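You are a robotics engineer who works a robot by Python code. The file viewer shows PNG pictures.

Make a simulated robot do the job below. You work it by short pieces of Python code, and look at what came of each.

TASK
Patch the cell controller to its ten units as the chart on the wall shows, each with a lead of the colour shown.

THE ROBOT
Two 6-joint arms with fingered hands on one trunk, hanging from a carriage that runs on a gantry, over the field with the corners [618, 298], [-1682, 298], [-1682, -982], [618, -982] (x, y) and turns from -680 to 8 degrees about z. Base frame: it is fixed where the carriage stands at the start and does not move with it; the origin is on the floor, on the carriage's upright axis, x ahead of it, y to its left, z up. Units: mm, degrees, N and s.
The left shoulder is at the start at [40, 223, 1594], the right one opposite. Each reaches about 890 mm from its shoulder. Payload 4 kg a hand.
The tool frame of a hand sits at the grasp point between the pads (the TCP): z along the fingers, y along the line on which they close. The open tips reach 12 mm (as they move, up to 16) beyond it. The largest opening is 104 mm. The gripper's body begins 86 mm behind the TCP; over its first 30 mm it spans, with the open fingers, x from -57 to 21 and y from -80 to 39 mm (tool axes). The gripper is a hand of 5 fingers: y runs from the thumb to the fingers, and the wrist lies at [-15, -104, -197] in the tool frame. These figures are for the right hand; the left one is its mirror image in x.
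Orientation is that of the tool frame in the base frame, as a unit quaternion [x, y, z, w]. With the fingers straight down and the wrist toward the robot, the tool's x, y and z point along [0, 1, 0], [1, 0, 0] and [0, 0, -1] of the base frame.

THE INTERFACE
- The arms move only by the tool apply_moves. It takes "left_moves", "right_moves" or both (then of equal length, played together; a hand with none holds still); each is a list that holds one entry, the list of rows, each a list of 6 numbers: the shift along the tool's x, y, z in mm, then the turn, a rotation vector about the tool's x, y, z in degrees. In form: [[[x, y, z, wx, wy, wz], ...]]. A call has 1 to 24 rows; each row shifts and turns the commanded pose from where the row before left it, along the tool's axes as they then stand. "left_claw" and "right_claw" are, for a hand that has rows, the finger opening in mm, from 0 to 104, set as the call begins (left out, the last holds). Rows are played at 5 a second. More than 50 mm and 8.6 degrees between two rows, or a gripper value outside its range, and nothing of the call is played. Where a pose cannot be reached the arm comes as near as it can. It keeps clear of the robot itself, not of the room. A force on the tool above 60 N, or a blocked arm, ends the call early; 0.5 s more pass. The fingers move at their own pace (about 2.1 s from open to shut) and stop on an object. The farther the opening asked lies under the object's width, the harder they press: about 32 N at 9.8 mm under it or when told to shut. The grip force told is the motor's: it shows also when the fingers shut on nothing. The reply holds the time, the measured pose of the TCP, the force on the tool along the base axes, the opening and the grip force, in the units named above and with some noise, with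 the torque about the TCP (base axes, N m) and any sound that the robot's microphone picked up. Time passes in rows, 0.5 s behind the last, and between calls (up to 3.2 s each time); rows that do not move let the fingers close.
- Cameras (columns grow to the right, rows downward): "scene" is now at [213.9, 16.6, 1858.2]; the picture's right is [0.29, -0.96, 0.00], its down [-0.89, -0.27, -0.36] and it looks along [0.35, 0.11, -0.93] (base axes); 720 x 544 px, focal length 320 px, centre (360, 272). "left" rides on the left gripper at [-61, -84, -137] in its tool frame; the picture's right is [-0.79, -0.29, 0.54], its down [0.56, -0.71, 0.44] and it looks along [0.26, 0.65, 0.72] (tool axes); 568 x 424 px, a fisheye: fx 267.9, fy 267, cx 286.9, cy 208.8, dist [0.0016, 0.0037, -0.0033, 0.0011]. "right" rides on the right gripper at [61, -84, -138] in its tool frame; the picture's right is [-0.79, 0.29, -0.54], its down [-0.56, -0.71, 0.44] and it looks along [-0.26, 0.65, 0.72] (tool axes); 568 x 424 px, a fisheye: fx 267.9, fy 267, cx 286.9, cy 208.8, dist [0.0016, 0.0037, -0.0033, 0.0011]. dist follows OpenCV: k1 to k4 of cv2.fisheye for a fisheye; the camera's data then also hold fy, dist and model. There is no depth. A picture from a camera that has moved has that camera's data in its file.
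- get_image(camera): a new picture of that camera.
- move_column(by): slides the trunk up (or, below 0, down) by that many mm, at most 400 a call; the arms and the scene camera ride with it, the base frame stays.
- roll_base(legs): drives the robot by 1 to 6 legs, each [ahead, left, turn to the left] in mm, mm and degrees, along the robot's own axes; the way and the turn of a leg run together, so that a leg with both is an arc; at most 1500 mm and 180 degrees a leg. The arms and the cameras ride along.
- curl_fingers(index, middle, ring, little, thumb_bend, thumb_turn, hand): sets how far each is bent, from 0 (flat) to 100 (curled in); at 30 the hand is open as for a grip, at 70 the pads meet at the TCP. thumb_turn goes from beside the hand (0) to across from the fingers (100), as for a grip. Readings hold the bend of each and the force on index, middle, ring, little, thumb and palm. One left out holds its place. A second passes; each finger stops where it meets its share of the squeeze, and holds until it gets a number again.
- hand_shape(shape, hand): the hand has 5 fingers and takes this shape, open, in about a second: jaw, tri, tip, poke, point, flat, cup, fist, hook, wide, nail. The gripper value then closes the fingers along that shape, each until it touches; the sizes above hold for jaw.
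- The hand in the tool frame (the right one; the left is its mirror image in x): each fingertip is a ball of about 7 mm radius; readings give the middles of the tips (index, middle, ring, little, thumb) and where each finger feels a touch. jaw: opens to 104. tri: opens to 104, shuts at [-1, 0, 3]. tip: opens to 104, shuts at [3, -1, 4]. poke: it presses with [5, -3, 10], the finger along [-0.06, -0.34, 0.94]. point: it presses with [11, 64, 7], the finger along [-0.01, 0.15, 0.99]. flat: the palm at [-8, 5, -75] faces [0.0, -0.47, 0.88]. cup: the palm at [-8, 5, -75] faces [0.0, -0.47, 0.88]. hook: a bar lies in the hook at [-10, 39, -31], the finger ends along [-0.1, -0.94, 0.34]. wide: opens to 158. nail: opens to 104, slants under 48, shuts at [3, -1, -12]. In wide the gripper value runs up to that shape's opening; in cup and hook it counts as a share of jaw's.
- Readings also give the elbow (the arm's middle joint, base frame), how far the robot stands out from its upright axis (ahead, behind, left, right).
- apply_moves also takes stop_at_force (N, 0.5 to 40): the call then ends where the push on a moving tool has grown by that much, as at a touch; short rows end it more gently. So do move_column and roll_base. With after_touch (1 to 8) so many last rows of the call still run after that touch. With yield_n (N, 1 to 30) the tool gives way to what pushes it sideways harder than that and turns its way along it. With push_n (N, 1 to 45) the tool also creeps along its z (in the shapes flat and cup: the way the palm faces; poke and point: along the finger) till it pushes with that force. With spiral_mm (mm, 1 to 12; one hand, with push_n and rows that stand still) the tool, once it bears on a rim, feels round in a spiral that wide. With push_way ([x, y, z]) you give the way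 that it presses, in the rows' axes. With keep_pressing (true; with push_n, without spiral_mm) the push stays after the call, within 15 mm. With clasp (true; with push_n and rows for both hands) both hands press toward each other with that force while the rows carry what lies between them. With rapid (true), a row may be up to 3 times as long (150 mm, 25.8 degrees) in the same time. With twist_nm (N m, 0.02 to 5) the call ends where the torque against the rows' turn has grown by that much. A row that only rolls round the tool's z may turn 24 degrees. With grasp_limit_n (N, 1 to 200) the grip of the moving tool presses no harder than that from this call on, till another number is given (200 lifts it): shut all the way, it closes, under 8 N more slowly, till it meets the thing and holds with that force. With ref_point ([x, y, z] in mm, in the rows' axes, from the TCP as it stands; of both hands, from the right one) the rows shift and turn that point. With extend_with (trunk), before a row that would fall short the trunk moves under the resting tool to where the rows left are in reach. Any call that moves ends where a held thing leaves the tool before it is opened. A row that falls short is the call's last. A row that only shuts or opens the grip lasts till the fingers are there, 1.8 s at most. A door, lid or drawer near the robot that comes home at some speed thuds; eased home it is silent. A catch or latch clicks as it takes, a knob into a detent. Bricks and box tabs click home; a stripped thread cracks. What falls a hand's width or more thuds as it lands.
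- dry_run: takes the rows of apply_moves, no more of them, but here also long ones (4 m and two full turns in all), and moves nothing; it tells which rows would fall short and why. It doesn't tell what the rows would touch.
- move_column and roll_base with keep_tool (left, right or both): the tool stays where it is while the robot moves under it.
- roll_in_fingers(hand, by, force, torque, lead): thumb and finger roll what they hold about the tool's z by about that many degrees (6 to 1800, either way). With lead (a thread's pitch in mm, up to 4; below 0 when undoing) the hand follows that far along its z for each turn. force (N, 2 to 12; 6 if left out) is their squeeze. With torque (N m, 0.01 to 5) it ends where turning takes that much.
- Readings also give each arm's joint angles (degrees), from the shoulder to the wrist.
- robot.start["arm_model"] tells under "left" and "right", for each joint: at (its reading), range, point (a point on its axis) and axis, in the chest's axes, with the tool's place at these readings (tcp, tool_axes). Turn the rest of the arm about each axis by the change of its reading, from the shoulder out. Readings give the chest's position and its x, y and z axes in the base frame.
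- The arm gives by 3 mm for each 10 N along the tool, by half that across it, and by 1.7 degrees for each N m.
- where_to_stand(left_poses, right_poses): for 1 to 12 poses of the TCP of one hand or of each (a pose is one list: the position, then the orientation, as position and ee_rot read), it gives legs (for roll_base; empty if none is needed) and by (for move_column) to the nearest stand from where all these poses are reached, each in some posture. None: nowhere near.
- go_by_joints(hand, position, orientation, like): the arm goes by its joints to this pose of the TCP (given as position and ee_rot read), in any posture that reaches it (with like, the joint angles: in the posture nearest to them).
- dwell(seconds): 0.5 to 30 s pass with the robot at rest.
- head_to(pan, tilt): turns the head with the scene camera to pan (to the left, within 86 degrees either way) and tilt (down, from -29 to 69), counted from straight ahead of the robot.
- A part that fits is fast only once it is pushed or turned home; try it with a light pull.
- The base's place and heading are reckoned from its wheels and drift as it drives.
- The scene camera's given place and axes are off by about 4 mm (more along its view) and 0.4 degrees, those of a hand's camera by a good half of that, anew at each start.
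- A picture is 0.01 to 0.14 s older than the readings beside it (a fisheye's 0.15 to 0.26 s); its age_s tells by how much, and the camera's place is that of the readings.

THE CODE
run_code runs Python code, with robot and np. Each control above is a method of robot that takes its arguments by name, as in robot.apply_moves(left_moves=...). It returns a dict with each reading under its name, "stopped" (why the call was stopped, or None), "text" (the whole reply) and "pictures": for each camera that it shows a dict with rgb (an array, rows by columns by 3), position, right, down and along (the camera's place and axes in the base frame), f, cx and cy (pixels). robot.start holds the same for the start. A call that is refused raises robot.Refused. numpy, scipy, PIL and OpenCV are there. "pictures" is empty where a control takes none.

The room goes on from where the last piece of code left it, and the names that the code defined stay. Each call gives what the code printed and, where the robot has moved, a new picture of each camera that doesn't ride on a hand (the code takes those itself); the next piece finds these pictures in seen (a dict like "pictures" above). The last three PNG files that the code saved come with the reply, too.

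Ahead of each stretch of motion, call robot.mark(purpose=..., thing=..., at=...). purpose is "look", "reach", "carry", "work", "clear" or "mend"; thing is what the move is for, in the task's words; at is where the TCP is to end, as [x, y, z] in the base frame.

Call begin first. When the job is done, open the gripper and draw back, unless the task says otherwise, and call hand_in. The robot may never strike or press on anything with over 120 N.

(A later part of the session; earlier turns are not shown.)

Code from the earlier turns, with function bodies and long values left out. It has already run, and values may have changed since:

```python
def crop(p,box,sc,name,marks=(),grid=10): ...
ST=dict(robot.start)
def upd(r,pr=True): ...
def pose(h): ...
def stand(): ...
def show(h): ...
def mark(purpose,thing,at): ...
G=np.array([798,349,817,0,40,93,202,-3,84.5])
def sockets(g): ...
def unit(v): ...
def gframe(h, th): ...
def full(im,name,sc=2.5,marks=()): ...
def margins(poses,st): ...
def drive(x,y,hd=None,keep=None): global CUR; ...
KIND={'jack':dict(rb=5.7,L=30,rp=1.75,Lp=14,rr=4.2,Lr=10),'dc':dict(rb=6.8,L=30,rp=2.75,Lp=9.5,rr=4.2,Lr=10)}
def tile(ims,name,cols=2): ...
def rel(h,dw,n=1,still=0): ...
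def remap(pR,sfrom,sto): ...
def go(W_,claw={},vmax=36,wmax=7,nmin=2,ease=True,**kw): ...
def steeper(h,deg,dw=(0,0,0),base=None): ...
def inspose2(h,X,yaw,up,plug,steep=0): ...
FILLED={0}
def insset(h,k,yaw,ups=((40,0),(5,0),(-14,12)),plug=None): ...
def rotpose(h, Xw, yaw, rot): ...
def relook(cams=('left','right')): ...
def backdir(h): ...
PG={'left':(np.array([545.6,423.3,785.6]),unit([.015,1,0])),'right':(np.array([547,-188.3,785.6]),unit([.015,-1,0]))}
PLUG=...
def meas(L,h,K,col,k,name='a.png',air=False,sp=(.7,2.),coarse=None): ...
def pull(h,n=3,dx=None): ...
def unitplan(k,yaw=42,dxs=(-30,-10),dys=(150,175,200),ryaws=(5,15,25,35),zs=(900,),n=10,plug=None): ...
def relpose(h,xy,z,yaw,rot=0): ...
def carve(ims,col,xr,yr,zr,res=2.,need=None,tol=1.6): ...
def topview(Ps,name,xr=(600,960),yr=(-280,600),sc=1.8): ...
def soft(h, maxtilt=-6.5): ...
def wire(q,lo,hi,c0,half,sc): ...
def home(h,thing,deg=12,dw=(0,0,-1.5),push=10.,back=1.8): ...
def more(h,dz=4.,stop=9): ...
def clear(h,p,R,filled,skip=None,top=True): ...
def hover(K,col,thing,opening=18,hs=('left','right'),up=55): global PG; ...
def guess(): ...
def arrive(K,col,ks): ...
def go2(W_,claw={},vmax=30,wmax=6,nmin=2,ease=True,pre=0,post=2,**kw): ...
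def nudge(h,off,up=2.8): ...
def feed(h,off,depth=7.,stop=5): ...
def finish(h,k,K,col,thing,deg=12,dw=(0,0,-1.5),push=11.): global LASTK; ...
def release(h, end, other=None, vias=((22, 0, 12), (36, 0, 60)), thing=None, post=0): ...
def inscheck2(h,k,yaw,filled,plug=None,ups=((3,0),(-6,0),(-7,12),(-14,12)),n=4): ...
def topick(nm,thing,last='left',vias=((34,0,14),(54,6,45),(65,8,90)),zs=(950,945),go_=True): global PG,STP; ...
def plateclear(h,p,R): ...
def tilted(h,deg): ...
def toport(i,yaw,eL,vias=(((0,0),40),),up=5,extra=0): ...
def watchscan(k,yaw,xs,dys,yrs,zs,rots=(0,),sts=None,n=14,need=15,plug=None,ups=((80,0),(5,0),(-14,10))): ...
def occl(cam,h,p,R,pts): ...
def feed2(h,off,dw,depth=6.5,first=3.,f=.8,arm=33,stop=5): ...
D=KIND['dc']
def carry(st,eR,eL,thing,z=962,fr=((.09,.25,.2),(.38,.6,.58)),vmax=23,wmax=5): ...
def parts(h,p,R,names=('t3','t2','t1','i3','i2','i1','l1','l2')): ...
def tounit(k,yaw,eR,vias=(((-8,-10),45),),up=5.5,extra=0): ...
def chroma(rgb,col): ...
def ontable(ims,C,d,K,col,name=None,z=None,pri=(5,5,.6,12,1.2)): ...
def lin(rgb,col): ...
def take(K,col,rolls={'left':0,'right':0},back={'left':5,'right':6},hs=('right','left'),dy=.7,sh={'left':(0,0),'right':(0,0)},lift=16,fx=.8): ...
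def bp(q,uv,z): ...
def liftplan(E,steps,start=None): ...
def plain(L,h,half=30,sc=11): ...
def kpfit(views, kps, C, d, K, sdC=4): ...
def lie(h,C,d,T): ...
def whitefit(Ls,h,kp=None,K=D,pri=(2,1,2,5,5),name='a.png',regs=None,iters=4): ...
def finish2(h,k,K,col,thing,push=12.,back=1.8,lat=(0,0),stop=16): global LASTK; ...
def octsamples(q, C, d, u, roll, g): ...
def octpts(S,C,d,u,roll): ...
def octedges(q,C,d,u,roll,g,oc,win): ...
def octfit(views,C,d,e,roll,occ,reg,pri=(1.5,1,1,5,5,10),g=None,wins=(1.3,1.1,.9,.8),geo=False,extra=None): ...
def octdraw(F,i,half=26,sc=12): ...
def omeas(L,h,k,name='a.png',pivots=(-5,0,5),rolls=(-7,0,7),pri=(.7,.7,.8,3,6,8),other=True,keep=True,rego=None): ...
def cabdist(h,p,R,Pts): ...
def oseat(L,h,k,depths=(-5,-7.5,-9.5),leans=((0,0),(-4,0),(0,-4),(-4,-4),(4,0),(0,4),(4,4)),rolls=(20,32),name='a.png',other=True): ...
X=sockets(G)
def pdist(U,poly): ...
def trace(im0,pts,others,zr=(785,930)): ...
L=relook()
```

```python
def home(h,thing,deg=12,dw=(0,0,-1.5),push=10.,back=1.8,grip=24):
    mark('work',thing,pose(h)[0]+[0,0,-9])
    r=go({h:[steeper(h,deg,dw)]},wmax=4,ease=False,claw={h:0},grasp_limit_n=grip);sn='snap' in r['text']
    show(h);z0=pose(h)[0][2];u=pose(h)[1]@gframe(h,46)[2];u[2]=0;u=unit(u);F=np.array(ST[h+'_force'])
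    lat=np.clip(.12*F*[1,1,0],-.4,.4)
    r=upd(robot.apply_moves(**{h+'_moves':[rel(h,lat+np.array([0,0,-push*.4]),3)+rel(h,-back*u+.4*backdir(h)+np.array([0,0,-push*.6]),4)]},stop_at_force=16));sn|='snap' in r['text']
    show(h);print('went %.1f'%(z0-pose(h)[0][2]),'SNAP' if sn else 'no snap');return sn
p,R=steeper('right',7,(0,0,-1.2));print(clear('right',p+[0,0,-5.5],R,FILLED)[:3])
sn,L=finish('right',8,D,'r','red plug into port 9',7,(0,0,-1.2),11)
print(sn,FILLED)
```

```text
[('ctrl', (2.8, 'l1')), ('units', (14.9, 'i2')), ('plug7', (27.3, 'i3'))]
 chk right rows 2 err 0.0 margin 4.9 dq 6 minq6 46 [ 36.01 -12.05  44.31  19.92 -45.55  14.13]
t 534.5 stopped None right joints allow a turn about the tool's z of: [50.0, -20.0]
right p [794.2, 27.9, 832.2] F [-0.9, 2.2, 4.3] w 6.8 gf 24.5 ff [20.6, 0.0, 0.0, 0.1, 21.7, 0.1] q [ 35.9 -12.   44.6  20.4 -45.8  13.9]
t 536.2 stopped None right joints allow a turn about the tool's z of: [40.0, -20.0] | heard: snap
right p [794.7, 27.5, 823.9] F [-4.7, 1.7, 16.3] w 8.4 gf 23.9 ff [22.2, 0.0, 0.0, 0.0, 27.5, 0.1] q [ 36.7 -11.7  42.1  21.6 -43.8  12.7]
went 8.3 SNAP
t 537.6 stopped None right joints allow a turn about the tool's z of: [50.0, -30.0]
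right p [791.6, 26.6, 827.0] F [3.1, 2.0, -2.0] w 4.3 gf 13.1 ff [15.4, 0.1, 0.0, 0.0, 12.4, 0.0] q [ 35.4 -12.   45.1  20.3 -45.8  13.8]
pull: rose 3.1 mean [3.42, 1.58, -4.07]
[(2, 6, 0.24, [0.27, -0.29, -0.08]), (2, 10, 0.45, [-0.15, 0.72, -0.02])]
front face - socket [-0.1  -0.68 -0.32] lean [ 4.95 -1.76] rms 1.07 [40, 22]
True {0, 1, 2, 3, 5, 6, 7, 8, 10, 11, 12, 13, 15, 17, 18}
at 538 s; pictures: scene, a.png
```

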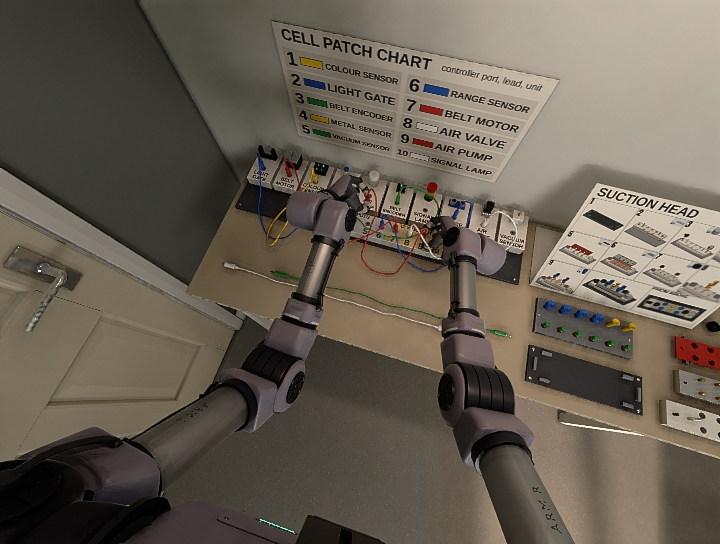

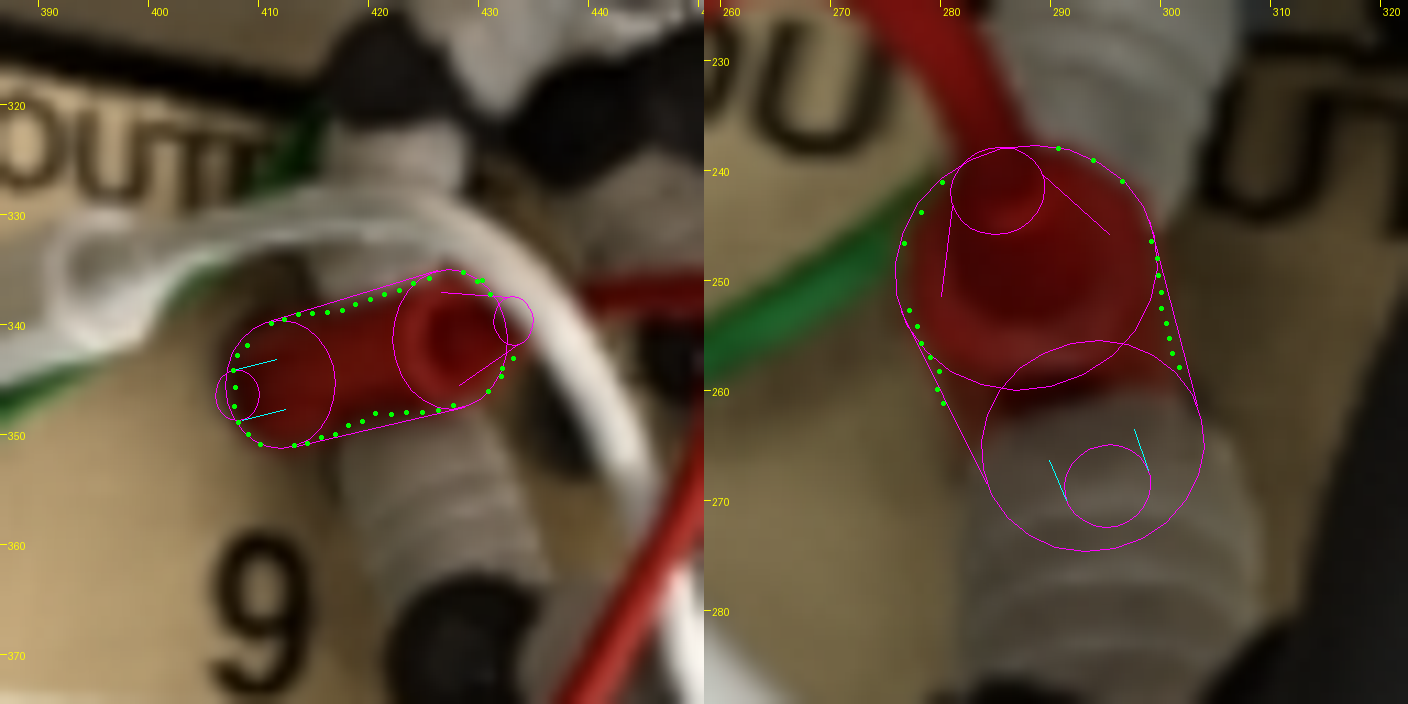

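```python
import inspect
L=relook(('left','right','scene'))
from PIL import Image
Image.fromarray(L['scene']['p']['rgb']).resize((1440,1088),Image.LANCZOS).save('c.png')
tile([crop(L[c]['p'],(0,0,568,424),1.7,None,grid=50) for c in('left','right')],'b.png')
D=KIND['dc']
for yaw in (36,40,44,48,52): print(yaw,inscheck2('left',14,yaw,FILLED,tilted('left',1),((3,0),(-4,0),(-9.5,7))))
show('left');show('right')
```

```text
[(2, 6, 0.28, [0.27, -0.32, -0.09]), (2, 9, 0.44, [-0.11, 0.7, -0.01]), (3, 0, 0.28, [-0.01, 0.03, 0.09])]
36 [('units', (2.9, 'l1')), ('orn14', (4.9, 'i2')), ('plug13', (8.6, 'r1')), ('ctrl', (17.8, 'l2'))]
40 [('units', (2.9, 'l1')), ('orn14', (6.8, 'i2')), ('plug13', (13.6, 'r1')), ('ctrl', (15.7, 'l2'))]
44 [('units', (2.9, 'l1')), ('orn14', (8.8, 'i2')), ('plug2', (12.2, 'p3')), ('ctrl', (13.8, 'l2'))]
48 [('units', (2.9, 'l1')), ('plug2', (8.1, 'p3')), ('orn14', (10.9, 'i2')), ('ctrl', (12.2, 'l2'))]
52 [('units', (2.9, 'l1')), ('plug2', (4.4, 'p3')), ('ctrl', (11.0, 'l2')), ('orn14', (12.9, 'i2'))]
left p [798.6, 185.2, 924.3] F [-0.6, -0.1, -0.9] w 8.2 gf 5.1 ff [4.9, 0.0, 0.1, 0.0, 5.0, 0.0] q [ 22.1  -9.4  79.2   5.8 -53.2  44.8]
right p [791.6, 26.6, 827.0] F [3.1, 2.0, -2.0] w 4.3 gf 13.1 ff [15.4, 0.1, 0.0, 0.0, 12.4, 0.0] q [ 35.4 -12.   45.1  20.3 -45.8  13.8]
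at 538 s; pictures: c.png, b.png
```

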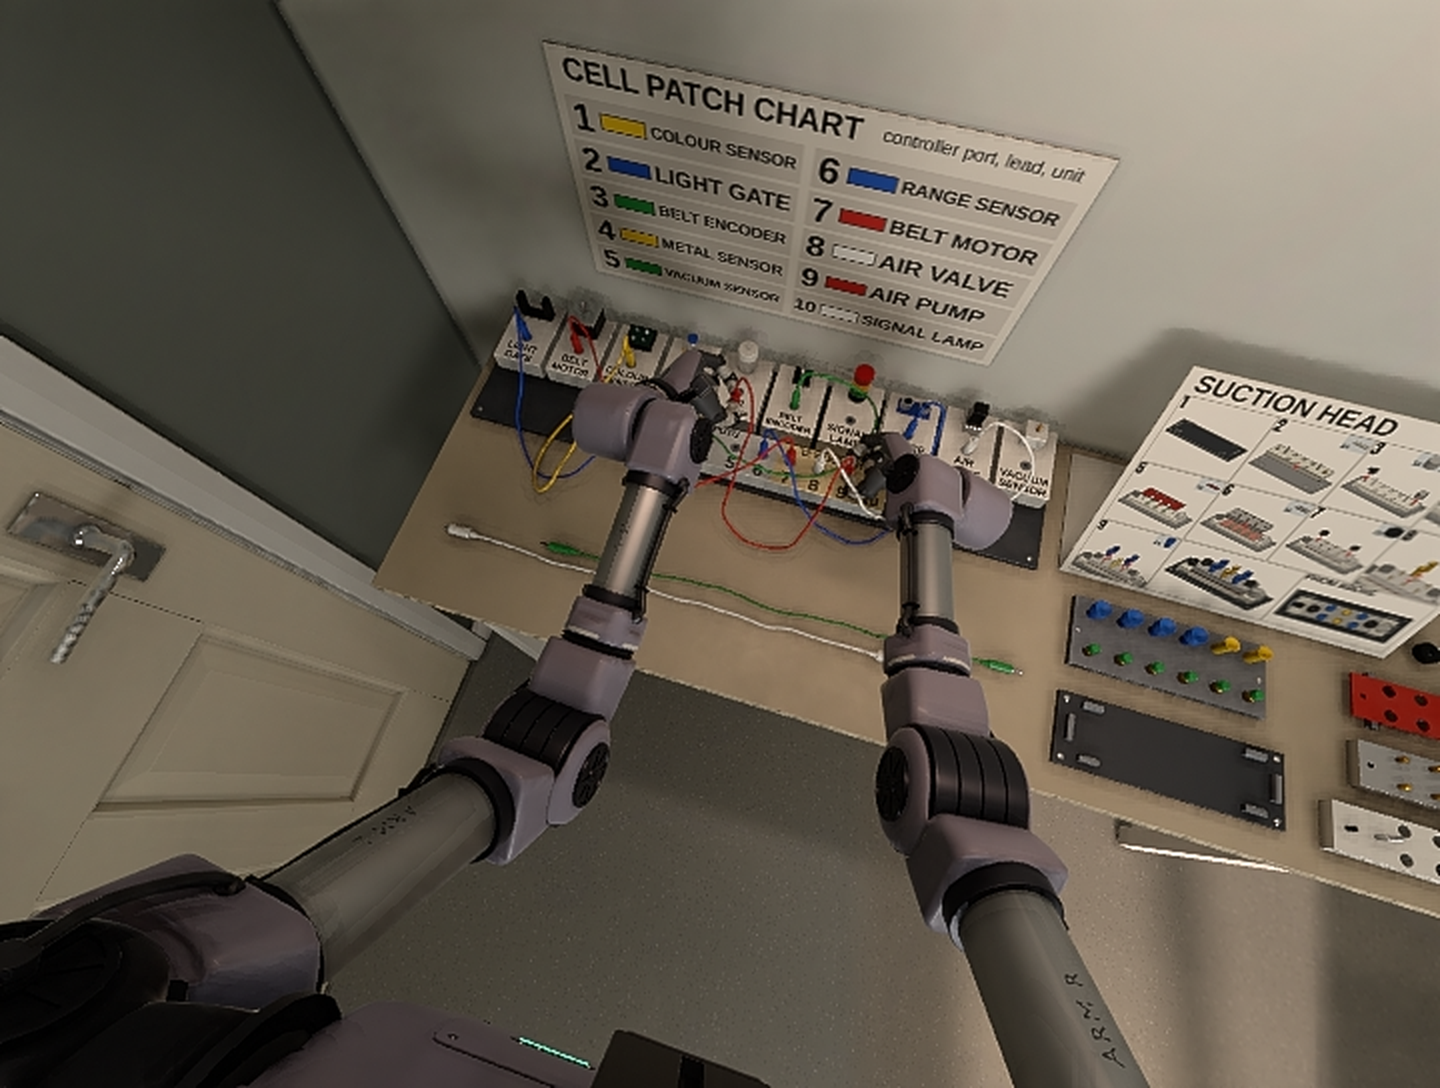

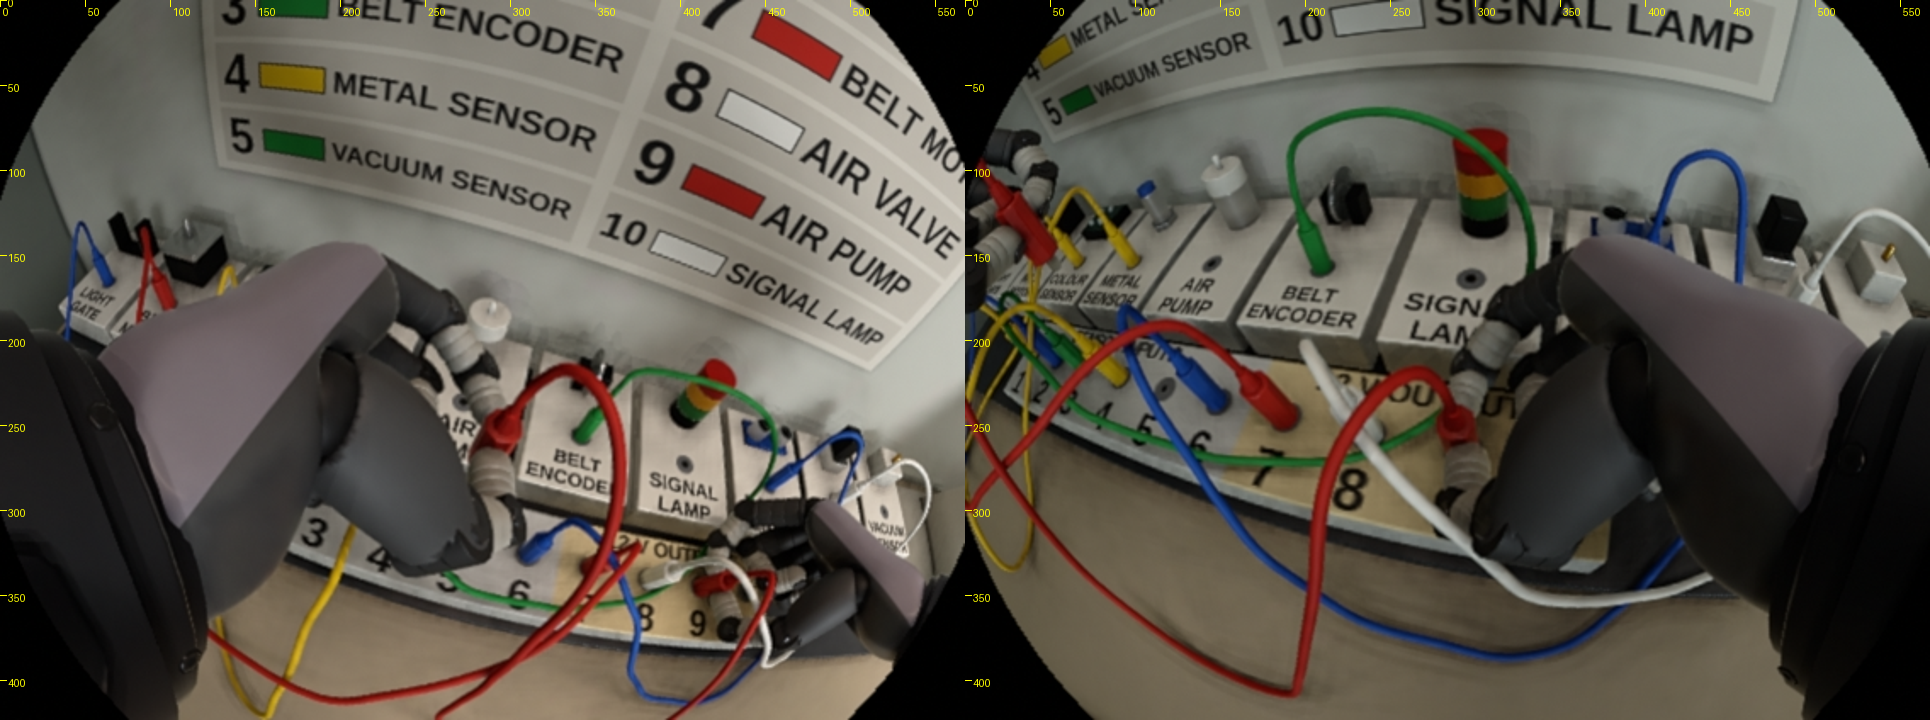

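```python
X=sockets(G);z=stand()[2]
for st in [stand(),(170,30,z,0),(192,5,z,0),(192,30,z,0),(192,58,z,0),(200,-10,z,0)]:
    print(np.round(st),[ (yaw,round(float(margins(insset('left',14,yaw,((60,0),(5,0),(-10,8)),tilted('left',1)),st).min()),1)) for yaw in (38,41,44)], margins([('right',*rotpose('right',(876,45,936),17,0))],st))
```

```text
[ 142.   58. 1355.    0.] [(38, -25.1), (41, -24.7), (44, -24.8)] [-8.25]
[ 170.   30. 1355.    0.] [(38, 3.6), (41, 3.3), (44, 3.0)] [-3.73]
[ 192.    5. 1355.    0.] [(38, 8.0), (41, 7.8), (44, 7.0)] [5.27]
[ 192.   30. 1355.    0.] [(38, 6.2), (41, 5.2), (44, 4.3)] [6.52]
[ 192.   58. 1355.    0.] [(38, 3.2), (41, 2.3), (44, 1.4)] [7.51]
[ 200.  -10. 1355.    0.] [(38, 9.3), (41, 9.1), (44, 8.2)] [3.18]
at 538 s; pictures: none, as the robot has not moved
```

```python
eR=relpose('right',(668,-5),952,18);eL=relpose('left',(655,195),956,40)
st1=(192,15,stand()[2],0)
print(clear('right',*remap(eR,stand(),st1),FILLED)[:2],clear('left',*remap(eL,stand(),st1),FILLED)[:2])
r=release('right',eR,eL,vias=((16,0,6),(30,18,30),(34,22,78)),thing='red lead at port 9',post=1)
show('left');show('right');print(r['stopped'])
if not r['stopped']:
    mark('carry','red lead to the air pump',inspose2('left',X[14],44,6,PLUG['left'])[0])
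    drive(192,15,0)
    L=arrive(D,'r',(14,None))
```

```text
[('orn16', (49.6, 'i2')), ('wall', (53.5, 'p3'))] [('plug2', (80.3, 'l1')), ('plug3', (85.3, 'l2'))]
 clear right ('ctrl', (11.9, 'l1'), 1)
 clear left ('plug2', (62.0, 'l1'), 1)
 chk right rows 9 err 0.0 margin 5.7 dq 5 minq6 47 [ 41.17 -11.85  54.11  30.48 -63.52   7.95]
 chk left rows 9 err 0.0 margin 3.1 dq 4 minq6 53 [ 19.59  -9.12  82.91 -12.87 -52.72  68.67]
t 542.0 stopped None left joints allow a turn about the tool's z of: [150.0, -130.0] | right joints allow a turn about the tool's z of: [60.0, -30.0]
left p [800.9, 248.4, 944.7] F [-0.4, 0.0, 0.3] w 8.2 gf 4.9 ff [4.9, 0.0, 0.1, 0.0, 5.0, 0.1] q [ 19.5  -9.2  83.  -13.  -52.6  68.8]
right p [809.5, 58.3, 940.5] F [0.4, 0.3, -0.2] w 23.9 gf 0.0 ff [0.0, 0.0, 0.0, 0.0, 0.0, 0.0] q [ 41.3 -12.   54.3  30.  -63.7   8.2]
None
t 543.2 stopped None 
stand [ 190.9    16.   1354.5    -0.06]
[(0, 7, 0.74, [-0.19, 0.74, 0.63]), (1, 15, 0.61, [-0.01, 0.71, 0.89]), (3, 0, 0.31, [0.16, -0.21, 0.0])]
left p [851.7, 207.0, 944.4] F [-0.2, 0.4, -0.7] w 8.2 gf 4.4 ff [5.0, 0.0, 0.1, 0.0, 4.9, 0.0] q [ 19.6  -9.2  83.  -13.1 -52.8  68.7]
left tip-socket [-37.92   7.44 106.82] sd [0.31 0.34 0.29] lean [1.41 5.04] | along 5.6 below 2.3 tilt n -2.8 e 4.1 rms 0.57 [23, 26]
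left tip-socket [-37.8    7.43 106.83] sd [0.32 0.34 0.29] lean [1.58 5.  ] | along 5.6 below 2.3 tilt n -2.6 e 4.2 rms 0.58 [23, 25]
right p [861.1, 16.9, 941.7] F [-0.6, -0.6, 0.4] w 23.9 gf 0.1 ff [0.0, 0.0, 0.0, 0.1, 0.1, 0.0] q [ 41.3 -12.   54.3  29.9 -63.7   8.2]
at 543 s; pictures: scene, a.png, b.png
```

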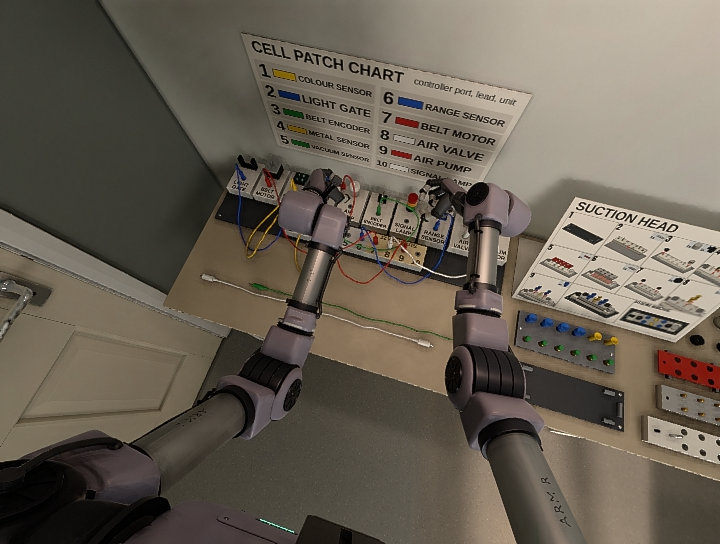

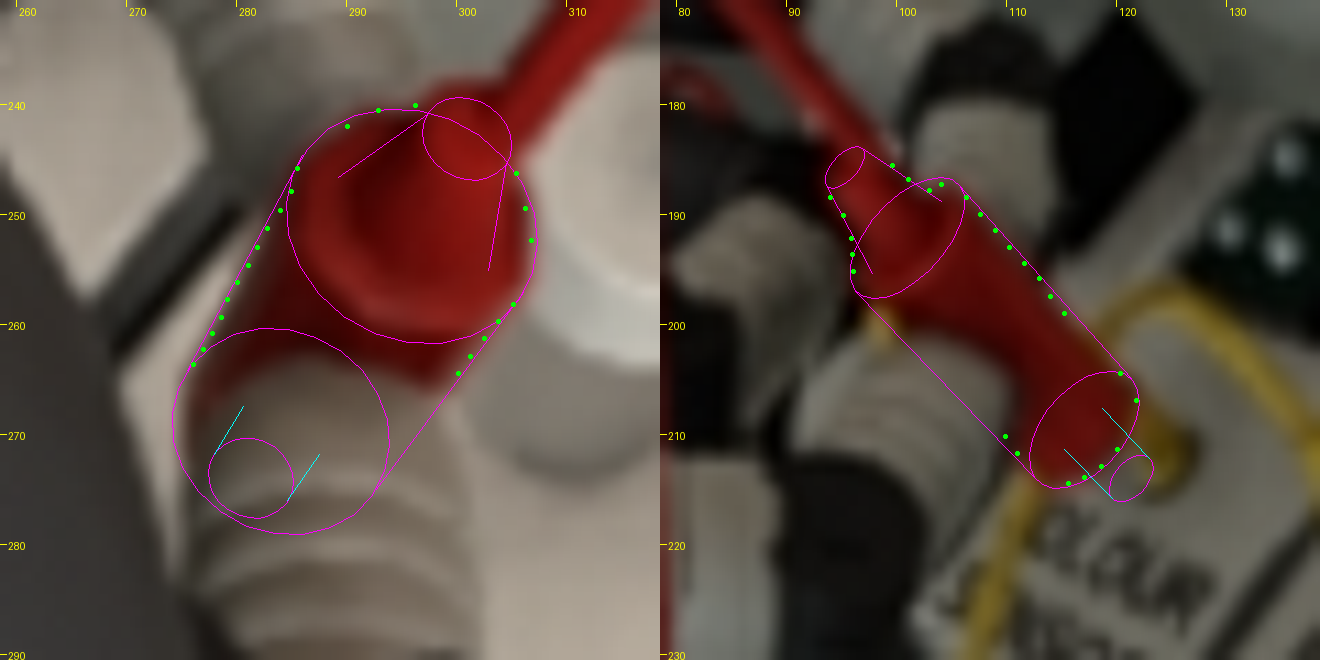

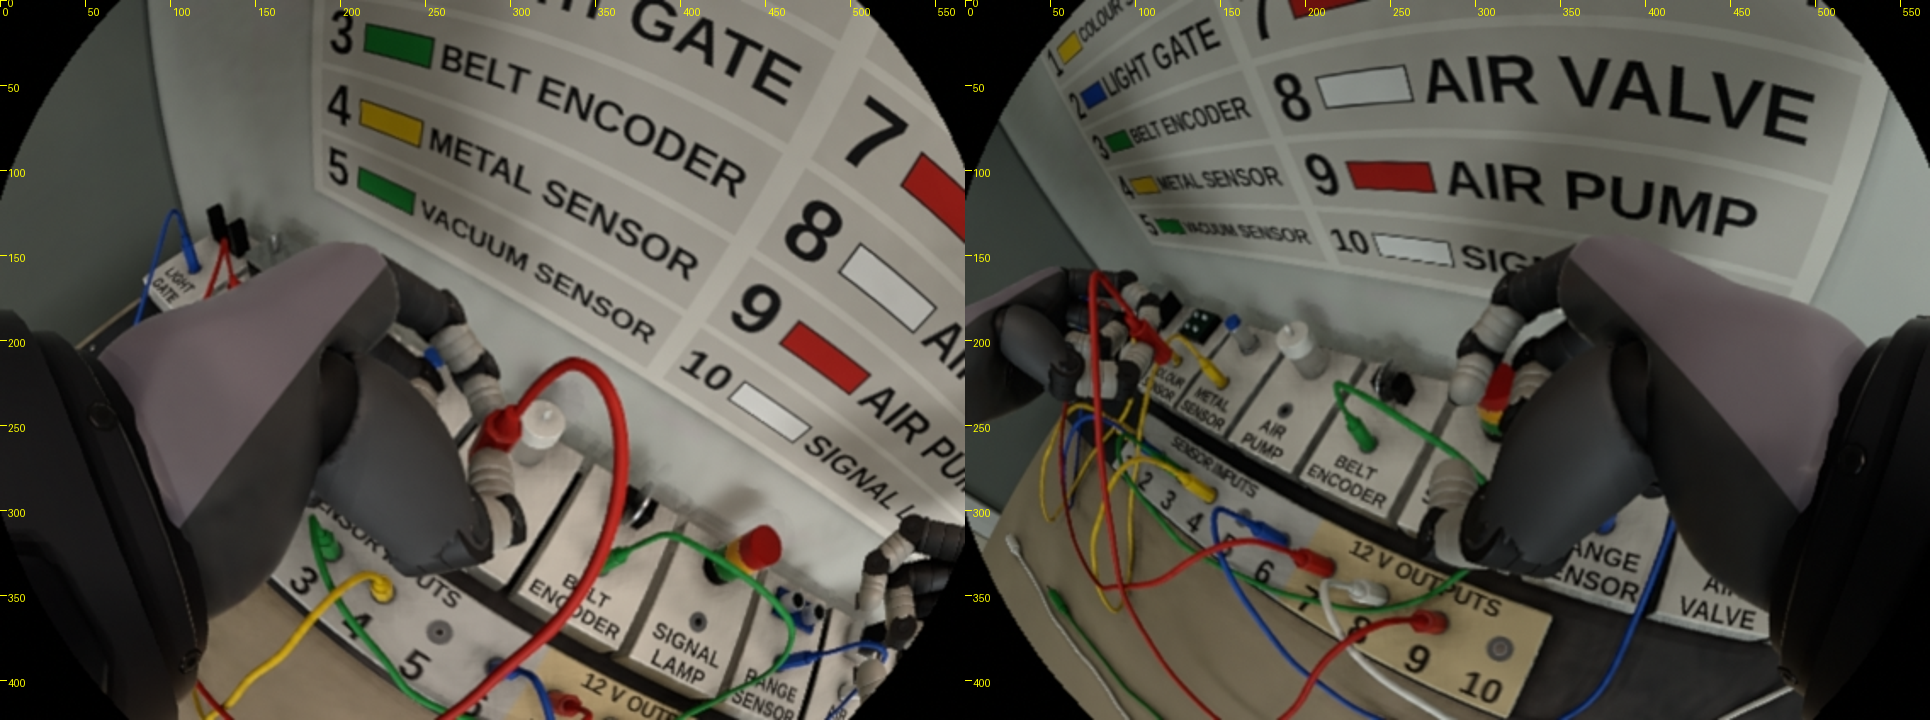

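```python
mark('carry','red lead to the air pump',inspose2('left',X[14],44,5,PLUG['left'])[0])
r=tounit(14,44,None,vias=(((-12,-8),42),),up=5,extra=1)
L=relook();off,dw=meas(L,'left',D,'r',14)
tile([crop(L[c]['p'],(0,0,568,424),1.7,None,grid=50) for c in('left','right')],'b.png')
```

```text
clear left ('orn14', (8.6, 'i2'), 8)
 chk left rows 8 err 0.0 margin 3.1 dq 6 minq6 32 [ 28.9   -7.14  49.21 -18.53 -31.54  84.84]
t 545.3 stopped None left joints allow a turn about the tool's z of: [20.0, -60.0]
left p [890.3, 200.9, 846.1] F [-0.2, -0.4, 0.5] w 8.3 gf 5.0 ff [5.5, 0.0, 0.1, 0.0, 5.5, 0.1] q [ 28.2  -7.2  50.9 -17.9 -32.5  83.7]
[(1, 8, 0.27, [0.29, 0.18, 0.71]), (1, 13, 0.47, [0.73, -0.13, 0.43])]
left tip-socket [ 0.55 -1.06  7.68] sd [0.35 0.31 0.33] lean [-1.5   0.98] | along 5.7 below 2.4 tilt n -3.3 e 3.6 rms 0.59 [26, 33]
   by the in-air lie [ 0.75 -1.17  7.8 ] | rear moved px [0.07 0.6 ] tips moved [0. 0. 0. 0. 0. 0.]
at 545 s; pictures: scene, a.png, b.png
```

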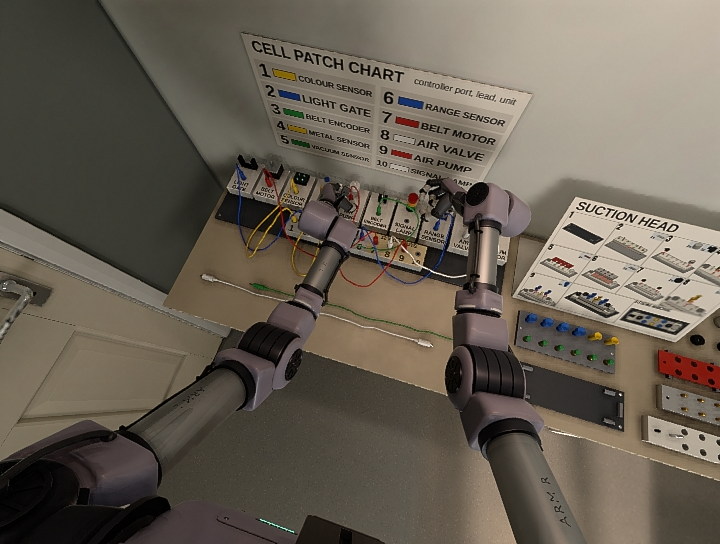

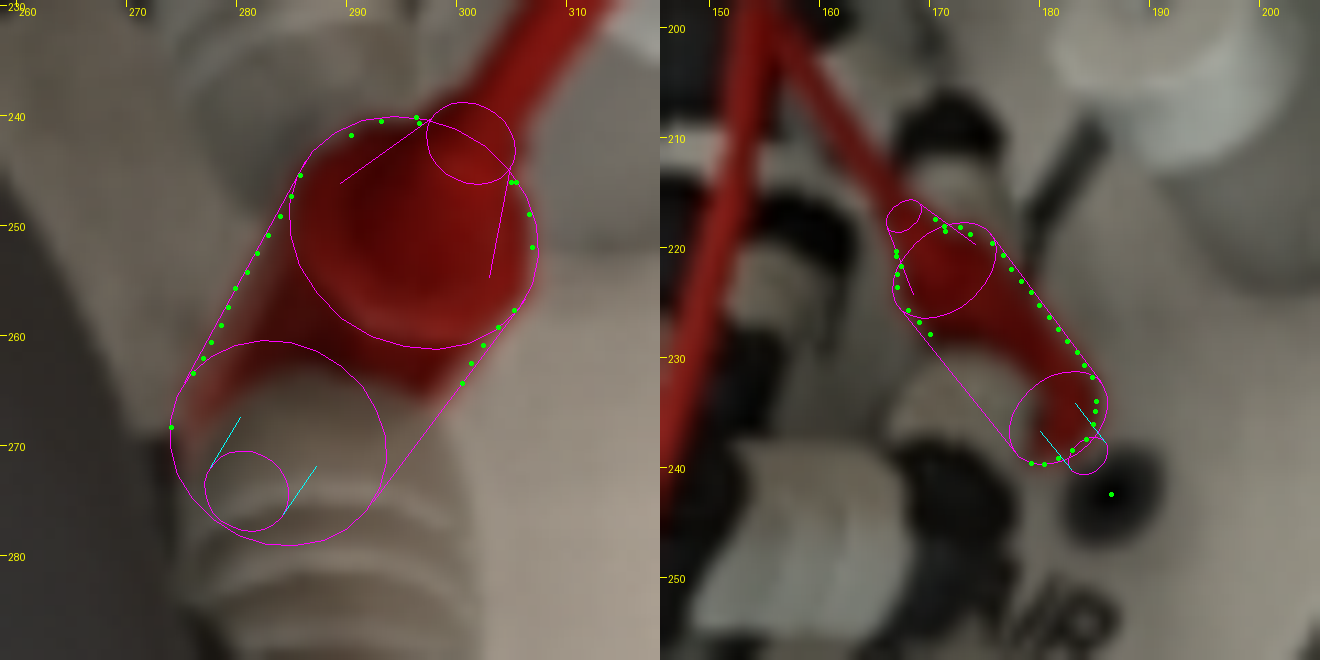

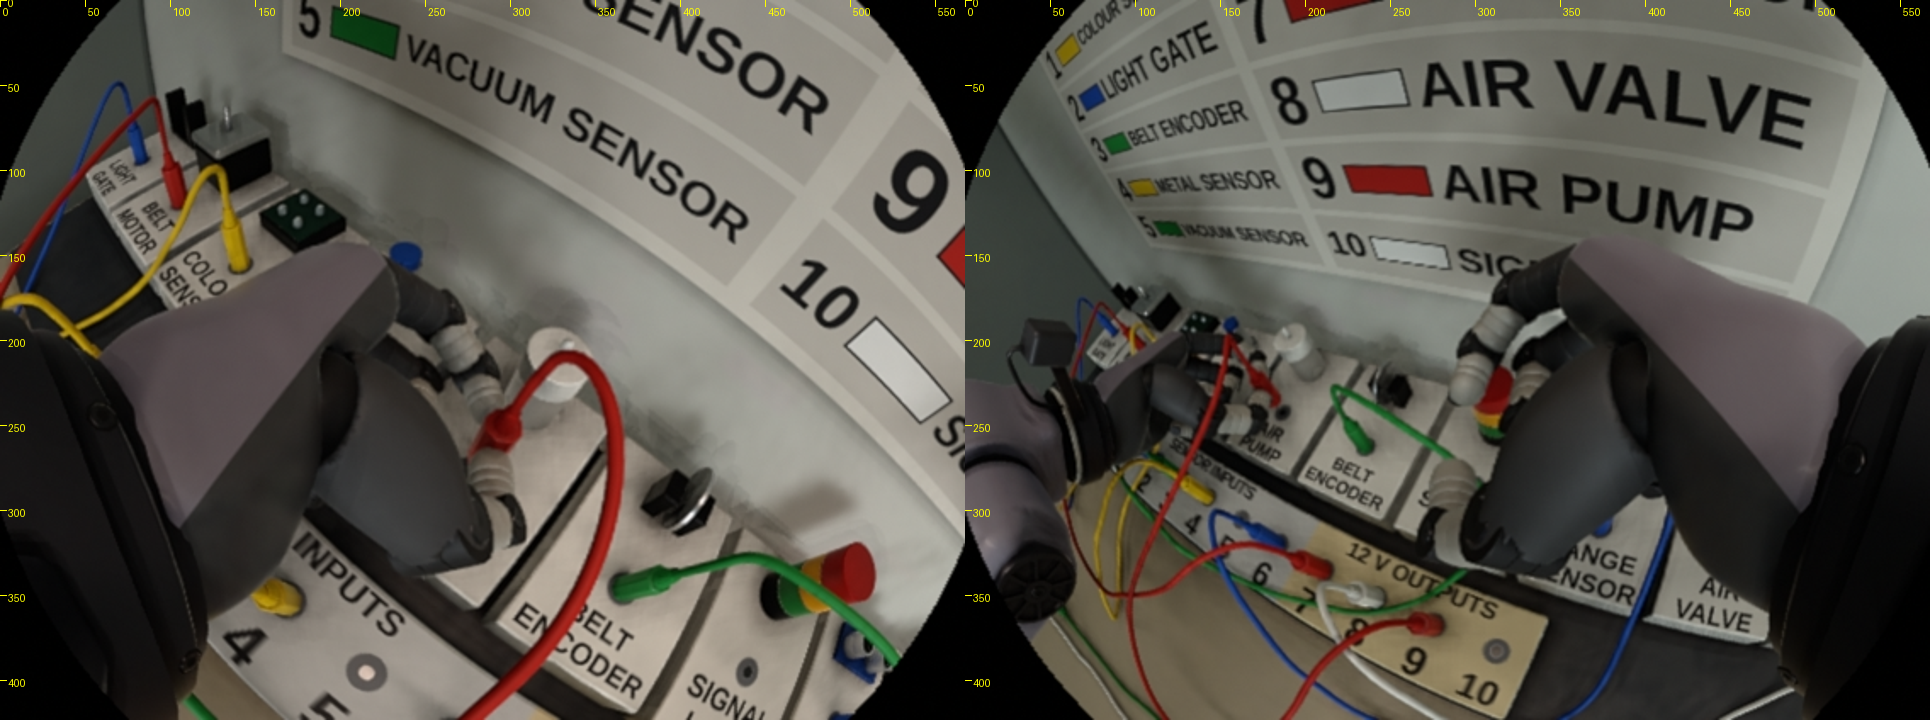

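```python
mark('work','red plug into the air pump',pose('left')[0]+[0,0,-18])
nudge('left',off,2.4)
L=relook();off,dw=meas(L,'left',D,'r',14)
```

```text
t 546.2 stopped None left joints allow a turn about the tool's z of: [20.0, -60.0]
left p [889.3, 203.0, 840.8] F [-1.1, -0.6, -0.5] w 8.3 gf 5.9 ff [5.6, 0.0, 0.0, 0.1, 5.5, 0.0] q [ 28.7  -6.9  49.  -18.2 -31.2  84.3]
[(1, 8, 0.28, [1.02, -0.57, 0.23]), (1, 13, 0.53, [0.45, 0.09, 0.33])]
left tip-socket [1.35 1.47 2.28] sd [0.4  0.33 0.36] lean [-1.21  1.02] | along 5.7 below 2.5 tilt n -3.1 e 3.8 rms 0.63 [26, 33]
   by the in-air lie [1.28 1.35 2.38] | rear moved px [0.07 0.54] tips moved [0. 0. 0. 0. 0. 0.]
at 546 s; pictures: scene, a.png
```

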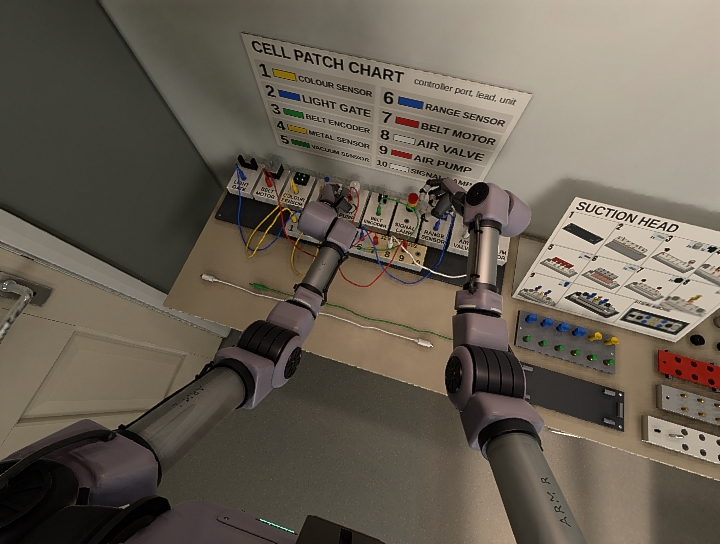

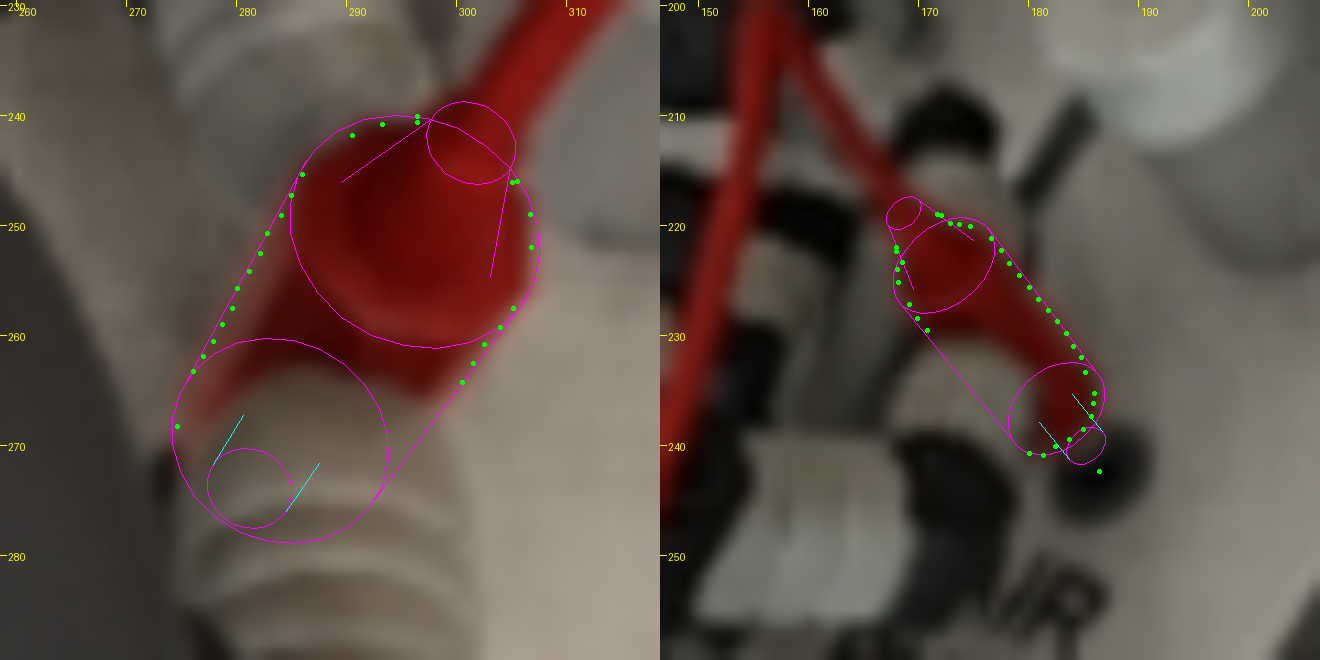

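```python
L=relook();off2,dw=meas(L,'left',D,'r',14)
offm=(off+2*off2)/3;print(offm)
if np.abs(off2-off).max()<1.:
    feed('left',offm,5.5)
    L=relook();off,dw=meas(L,'left',D,'r',14,sp=(1.5,4))
```

```text
[(1, 8, 0.26, [0.85, -0.55, 0.1]), (1, 13, 0.61, [0.31, 0.19, 0.31])]
left tip-socket [1.6  1.48 2.24] sd [0.37 0.33 0.35] lean [-0.81  1.09] | along 5.7 below 2.5 tilt n -2.8 e 4.2 rms 0.60 [25, 33]
   by the in-air lie [1.33 1.32 2.4 ] | rear moved px [0.1  0.51] tips moved [0. 0. 0. 0. 0. 0.]
[1.52 1.48 2.25]
t 548.8 stopped stopped in row 7 (left hand): the force on the tool changed by as much as was asked; the commanded pose now lies on the row's line, as far along as the tool got left joints allow a turn about the tool's z of: [20.0, -60.0] | stopped in row 7 (left hand): the force on the tool changed by as much as was asked; the commanded pose now lies on the row's line, as far along as the tool got
left p [890.6, 200.8, 833.7] F [0.0, 1.6, 0.7] w 7.7 gf 11.9 ff [10.7, 0.0, 0.0, 0.0, 10.2, 0.1] q [ 29.   -7.   47.  -19.2 -29.6  85.4]
went 7.1 of 7.8
[(1, 7, 0.36, [0.9, -0.21, 0.42]), (0, 15, 0.3, [0.24, 0.28, 0.33])]
left tip-socket [ 0.2   0.69 -3.85] sd [0.41 0.34 0.47] lean [-2.9   3.89] | along 4.9 below 2.3 tilt n -6.2 e 4.6 rms 0.55 [26, 30]
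   by the in-air lie [ 0.86 -1.   -4.14] | rear moved px [0.97 0.89] tips moved [ 0.   0.   0.  -0.2  1.5  0.7]
at 549 s; pictures: scene, a.png
```

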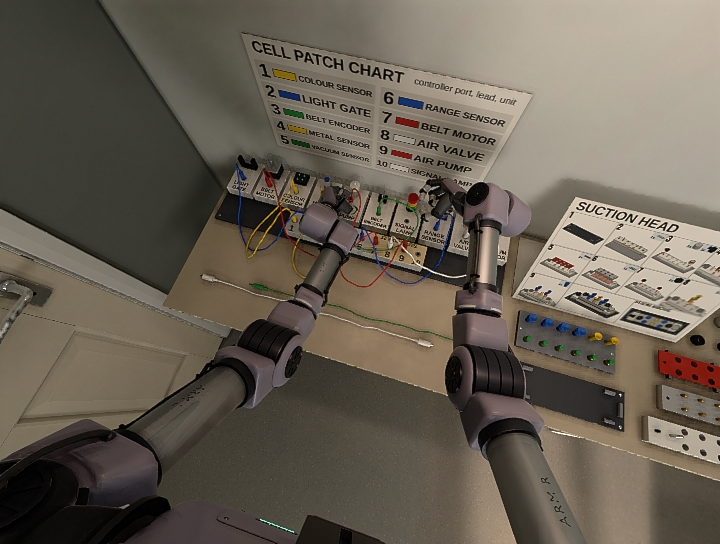

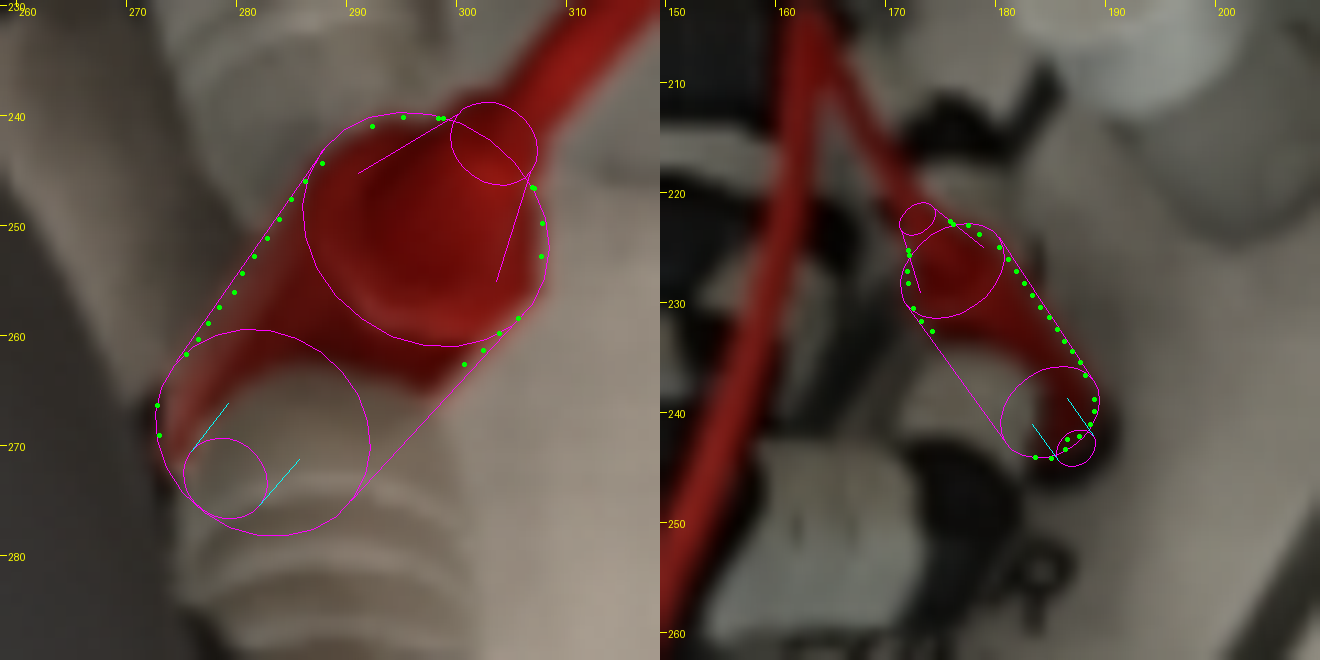

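```python
print(backdir('left'))
sn,L=finish('left',14,D,'r','red plug into the air pump',7,(-.9,1.2,-1.2),11)
```

```text
[-0.67  0.75  0.  ]
 chk left rows 2 err 0.0 margin 7.5 dq 3 minq6 32 [ 31.43  -7.83  44.42 -24.65 -35.03  86.27]
t 549.6 stopped None left joints allow a turn about the tool's z of: [30.0, -50.0]
left p [888.5, 201.9, 833.5] F [2.2, -1.2, 4.0] w 7.0 gf 23.7 ff [18.1, 0.0, 0.0, 0.0, 17.2, 0.0] q [ 30.9  -8.1  45.2 -25.6 -35.2  87.2]
t 551.4 stopped None left joints allow a turn about the tool's z of: [30.0, -40.0] | heard: snap
left p [888.7, 202.4, 823.8] F [1.3, -0.2, 10.2] w 7.4 gf 24.0 ff [23.1, 0.0, 0.1, 0.1, 22.5, 0.1] q [ 31.2  -7.9  42.7 -26.9 -33.1  88.8]
went 9.7 SNAP
t 553.0 stopped None left joints allow a turn about the tool's z of: [30.0, -50.0]
left p [886.2, 202.7, 828.2] F [3.6, -1.8, -1.9] w 3.7 gf 12.9 ff [14.8, 0.0, 0.0, 0.1, 12.4, 0.1] q [ 30.8  -8.   44.3 -25.8 -34.6  87.5]
pull: rose 4.4 mean [3.18, -0.08, -3.3]
[(1, 7, 0.19, [0.24, -0.52, 0.33]), (0, 14, 0.25, [0.19, 0.19, 0.23])]
front face - socket [ 0.1   0.17 -0.73] lean [3.79 0.8 ] rms 1.04 [25, 35]
at 553 s; pictures: scene, a.png
```

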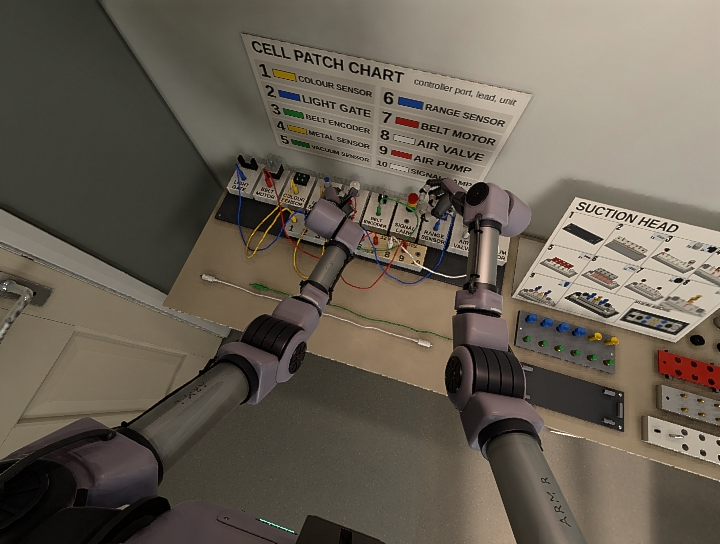

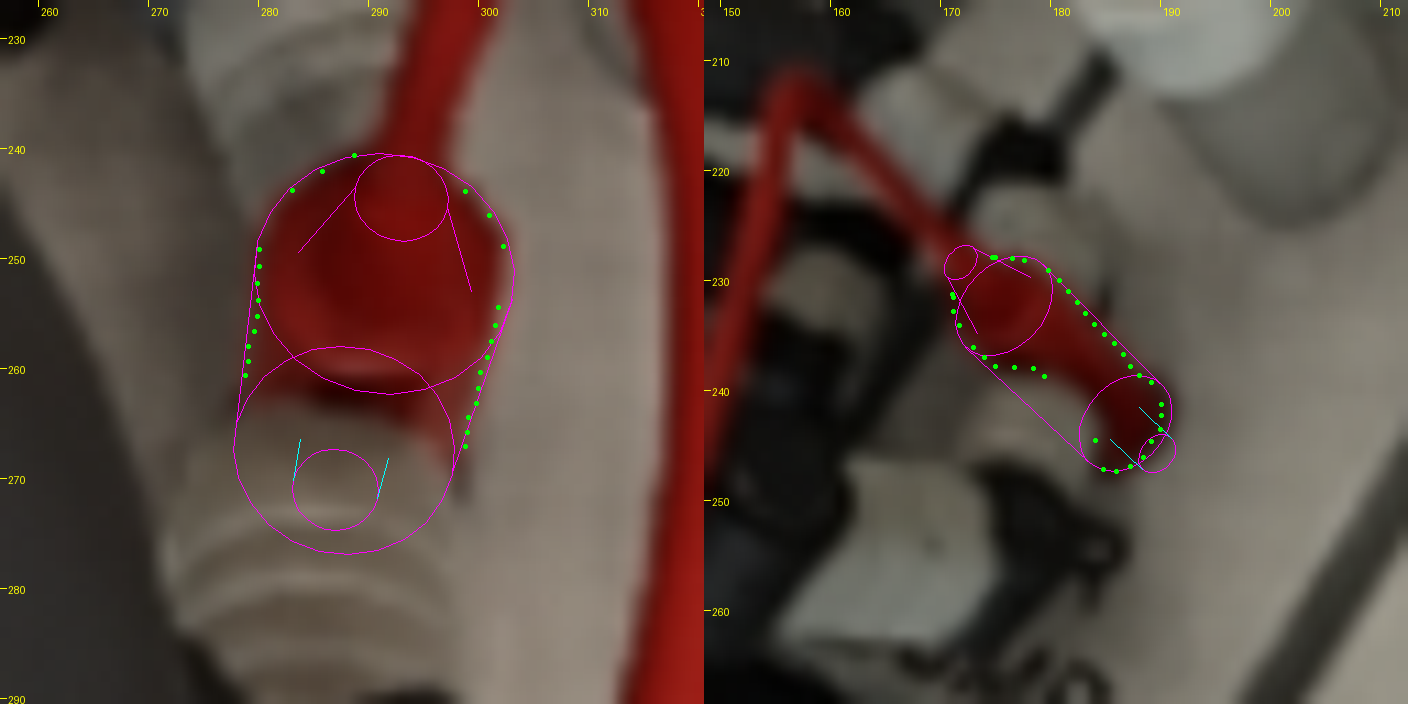

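```python
S=relook(('scene',))['scene']
Image.fromarray(S['p']['rgb'][200:400,170:520]).resize((1750,1000),Image.LANCZOS).save('c.png')
topick('W2','red lead at the air pump',vias=((19,-1,8),(28,-5,40),(36,-4,95)),go_=False)
print(PG)
```

```text
[(2, 0, 0.19, [0.01, -0.08, 0.0])]
pick stand [  38.  212. 1354.    0.] [4.56 2.47 4.58 2.48]
left 0.8 0.4 [758.7  308.02 950.  ] 4.329910332822774 ('plug1', (100.7, 'i3'))
right 0.8 0.55 [ 753.7  -237.02  945.  ] 4.508676102589122 ('card', (85.8, 'i1'))
{'left': (array([572. , 518. , 785.7]), array([0., 1., 0.])), 'right': (array([573. , -93. , 785.7]), array([ 0., -1.,  0.]))}
at 553 s; pictures: c.png
```

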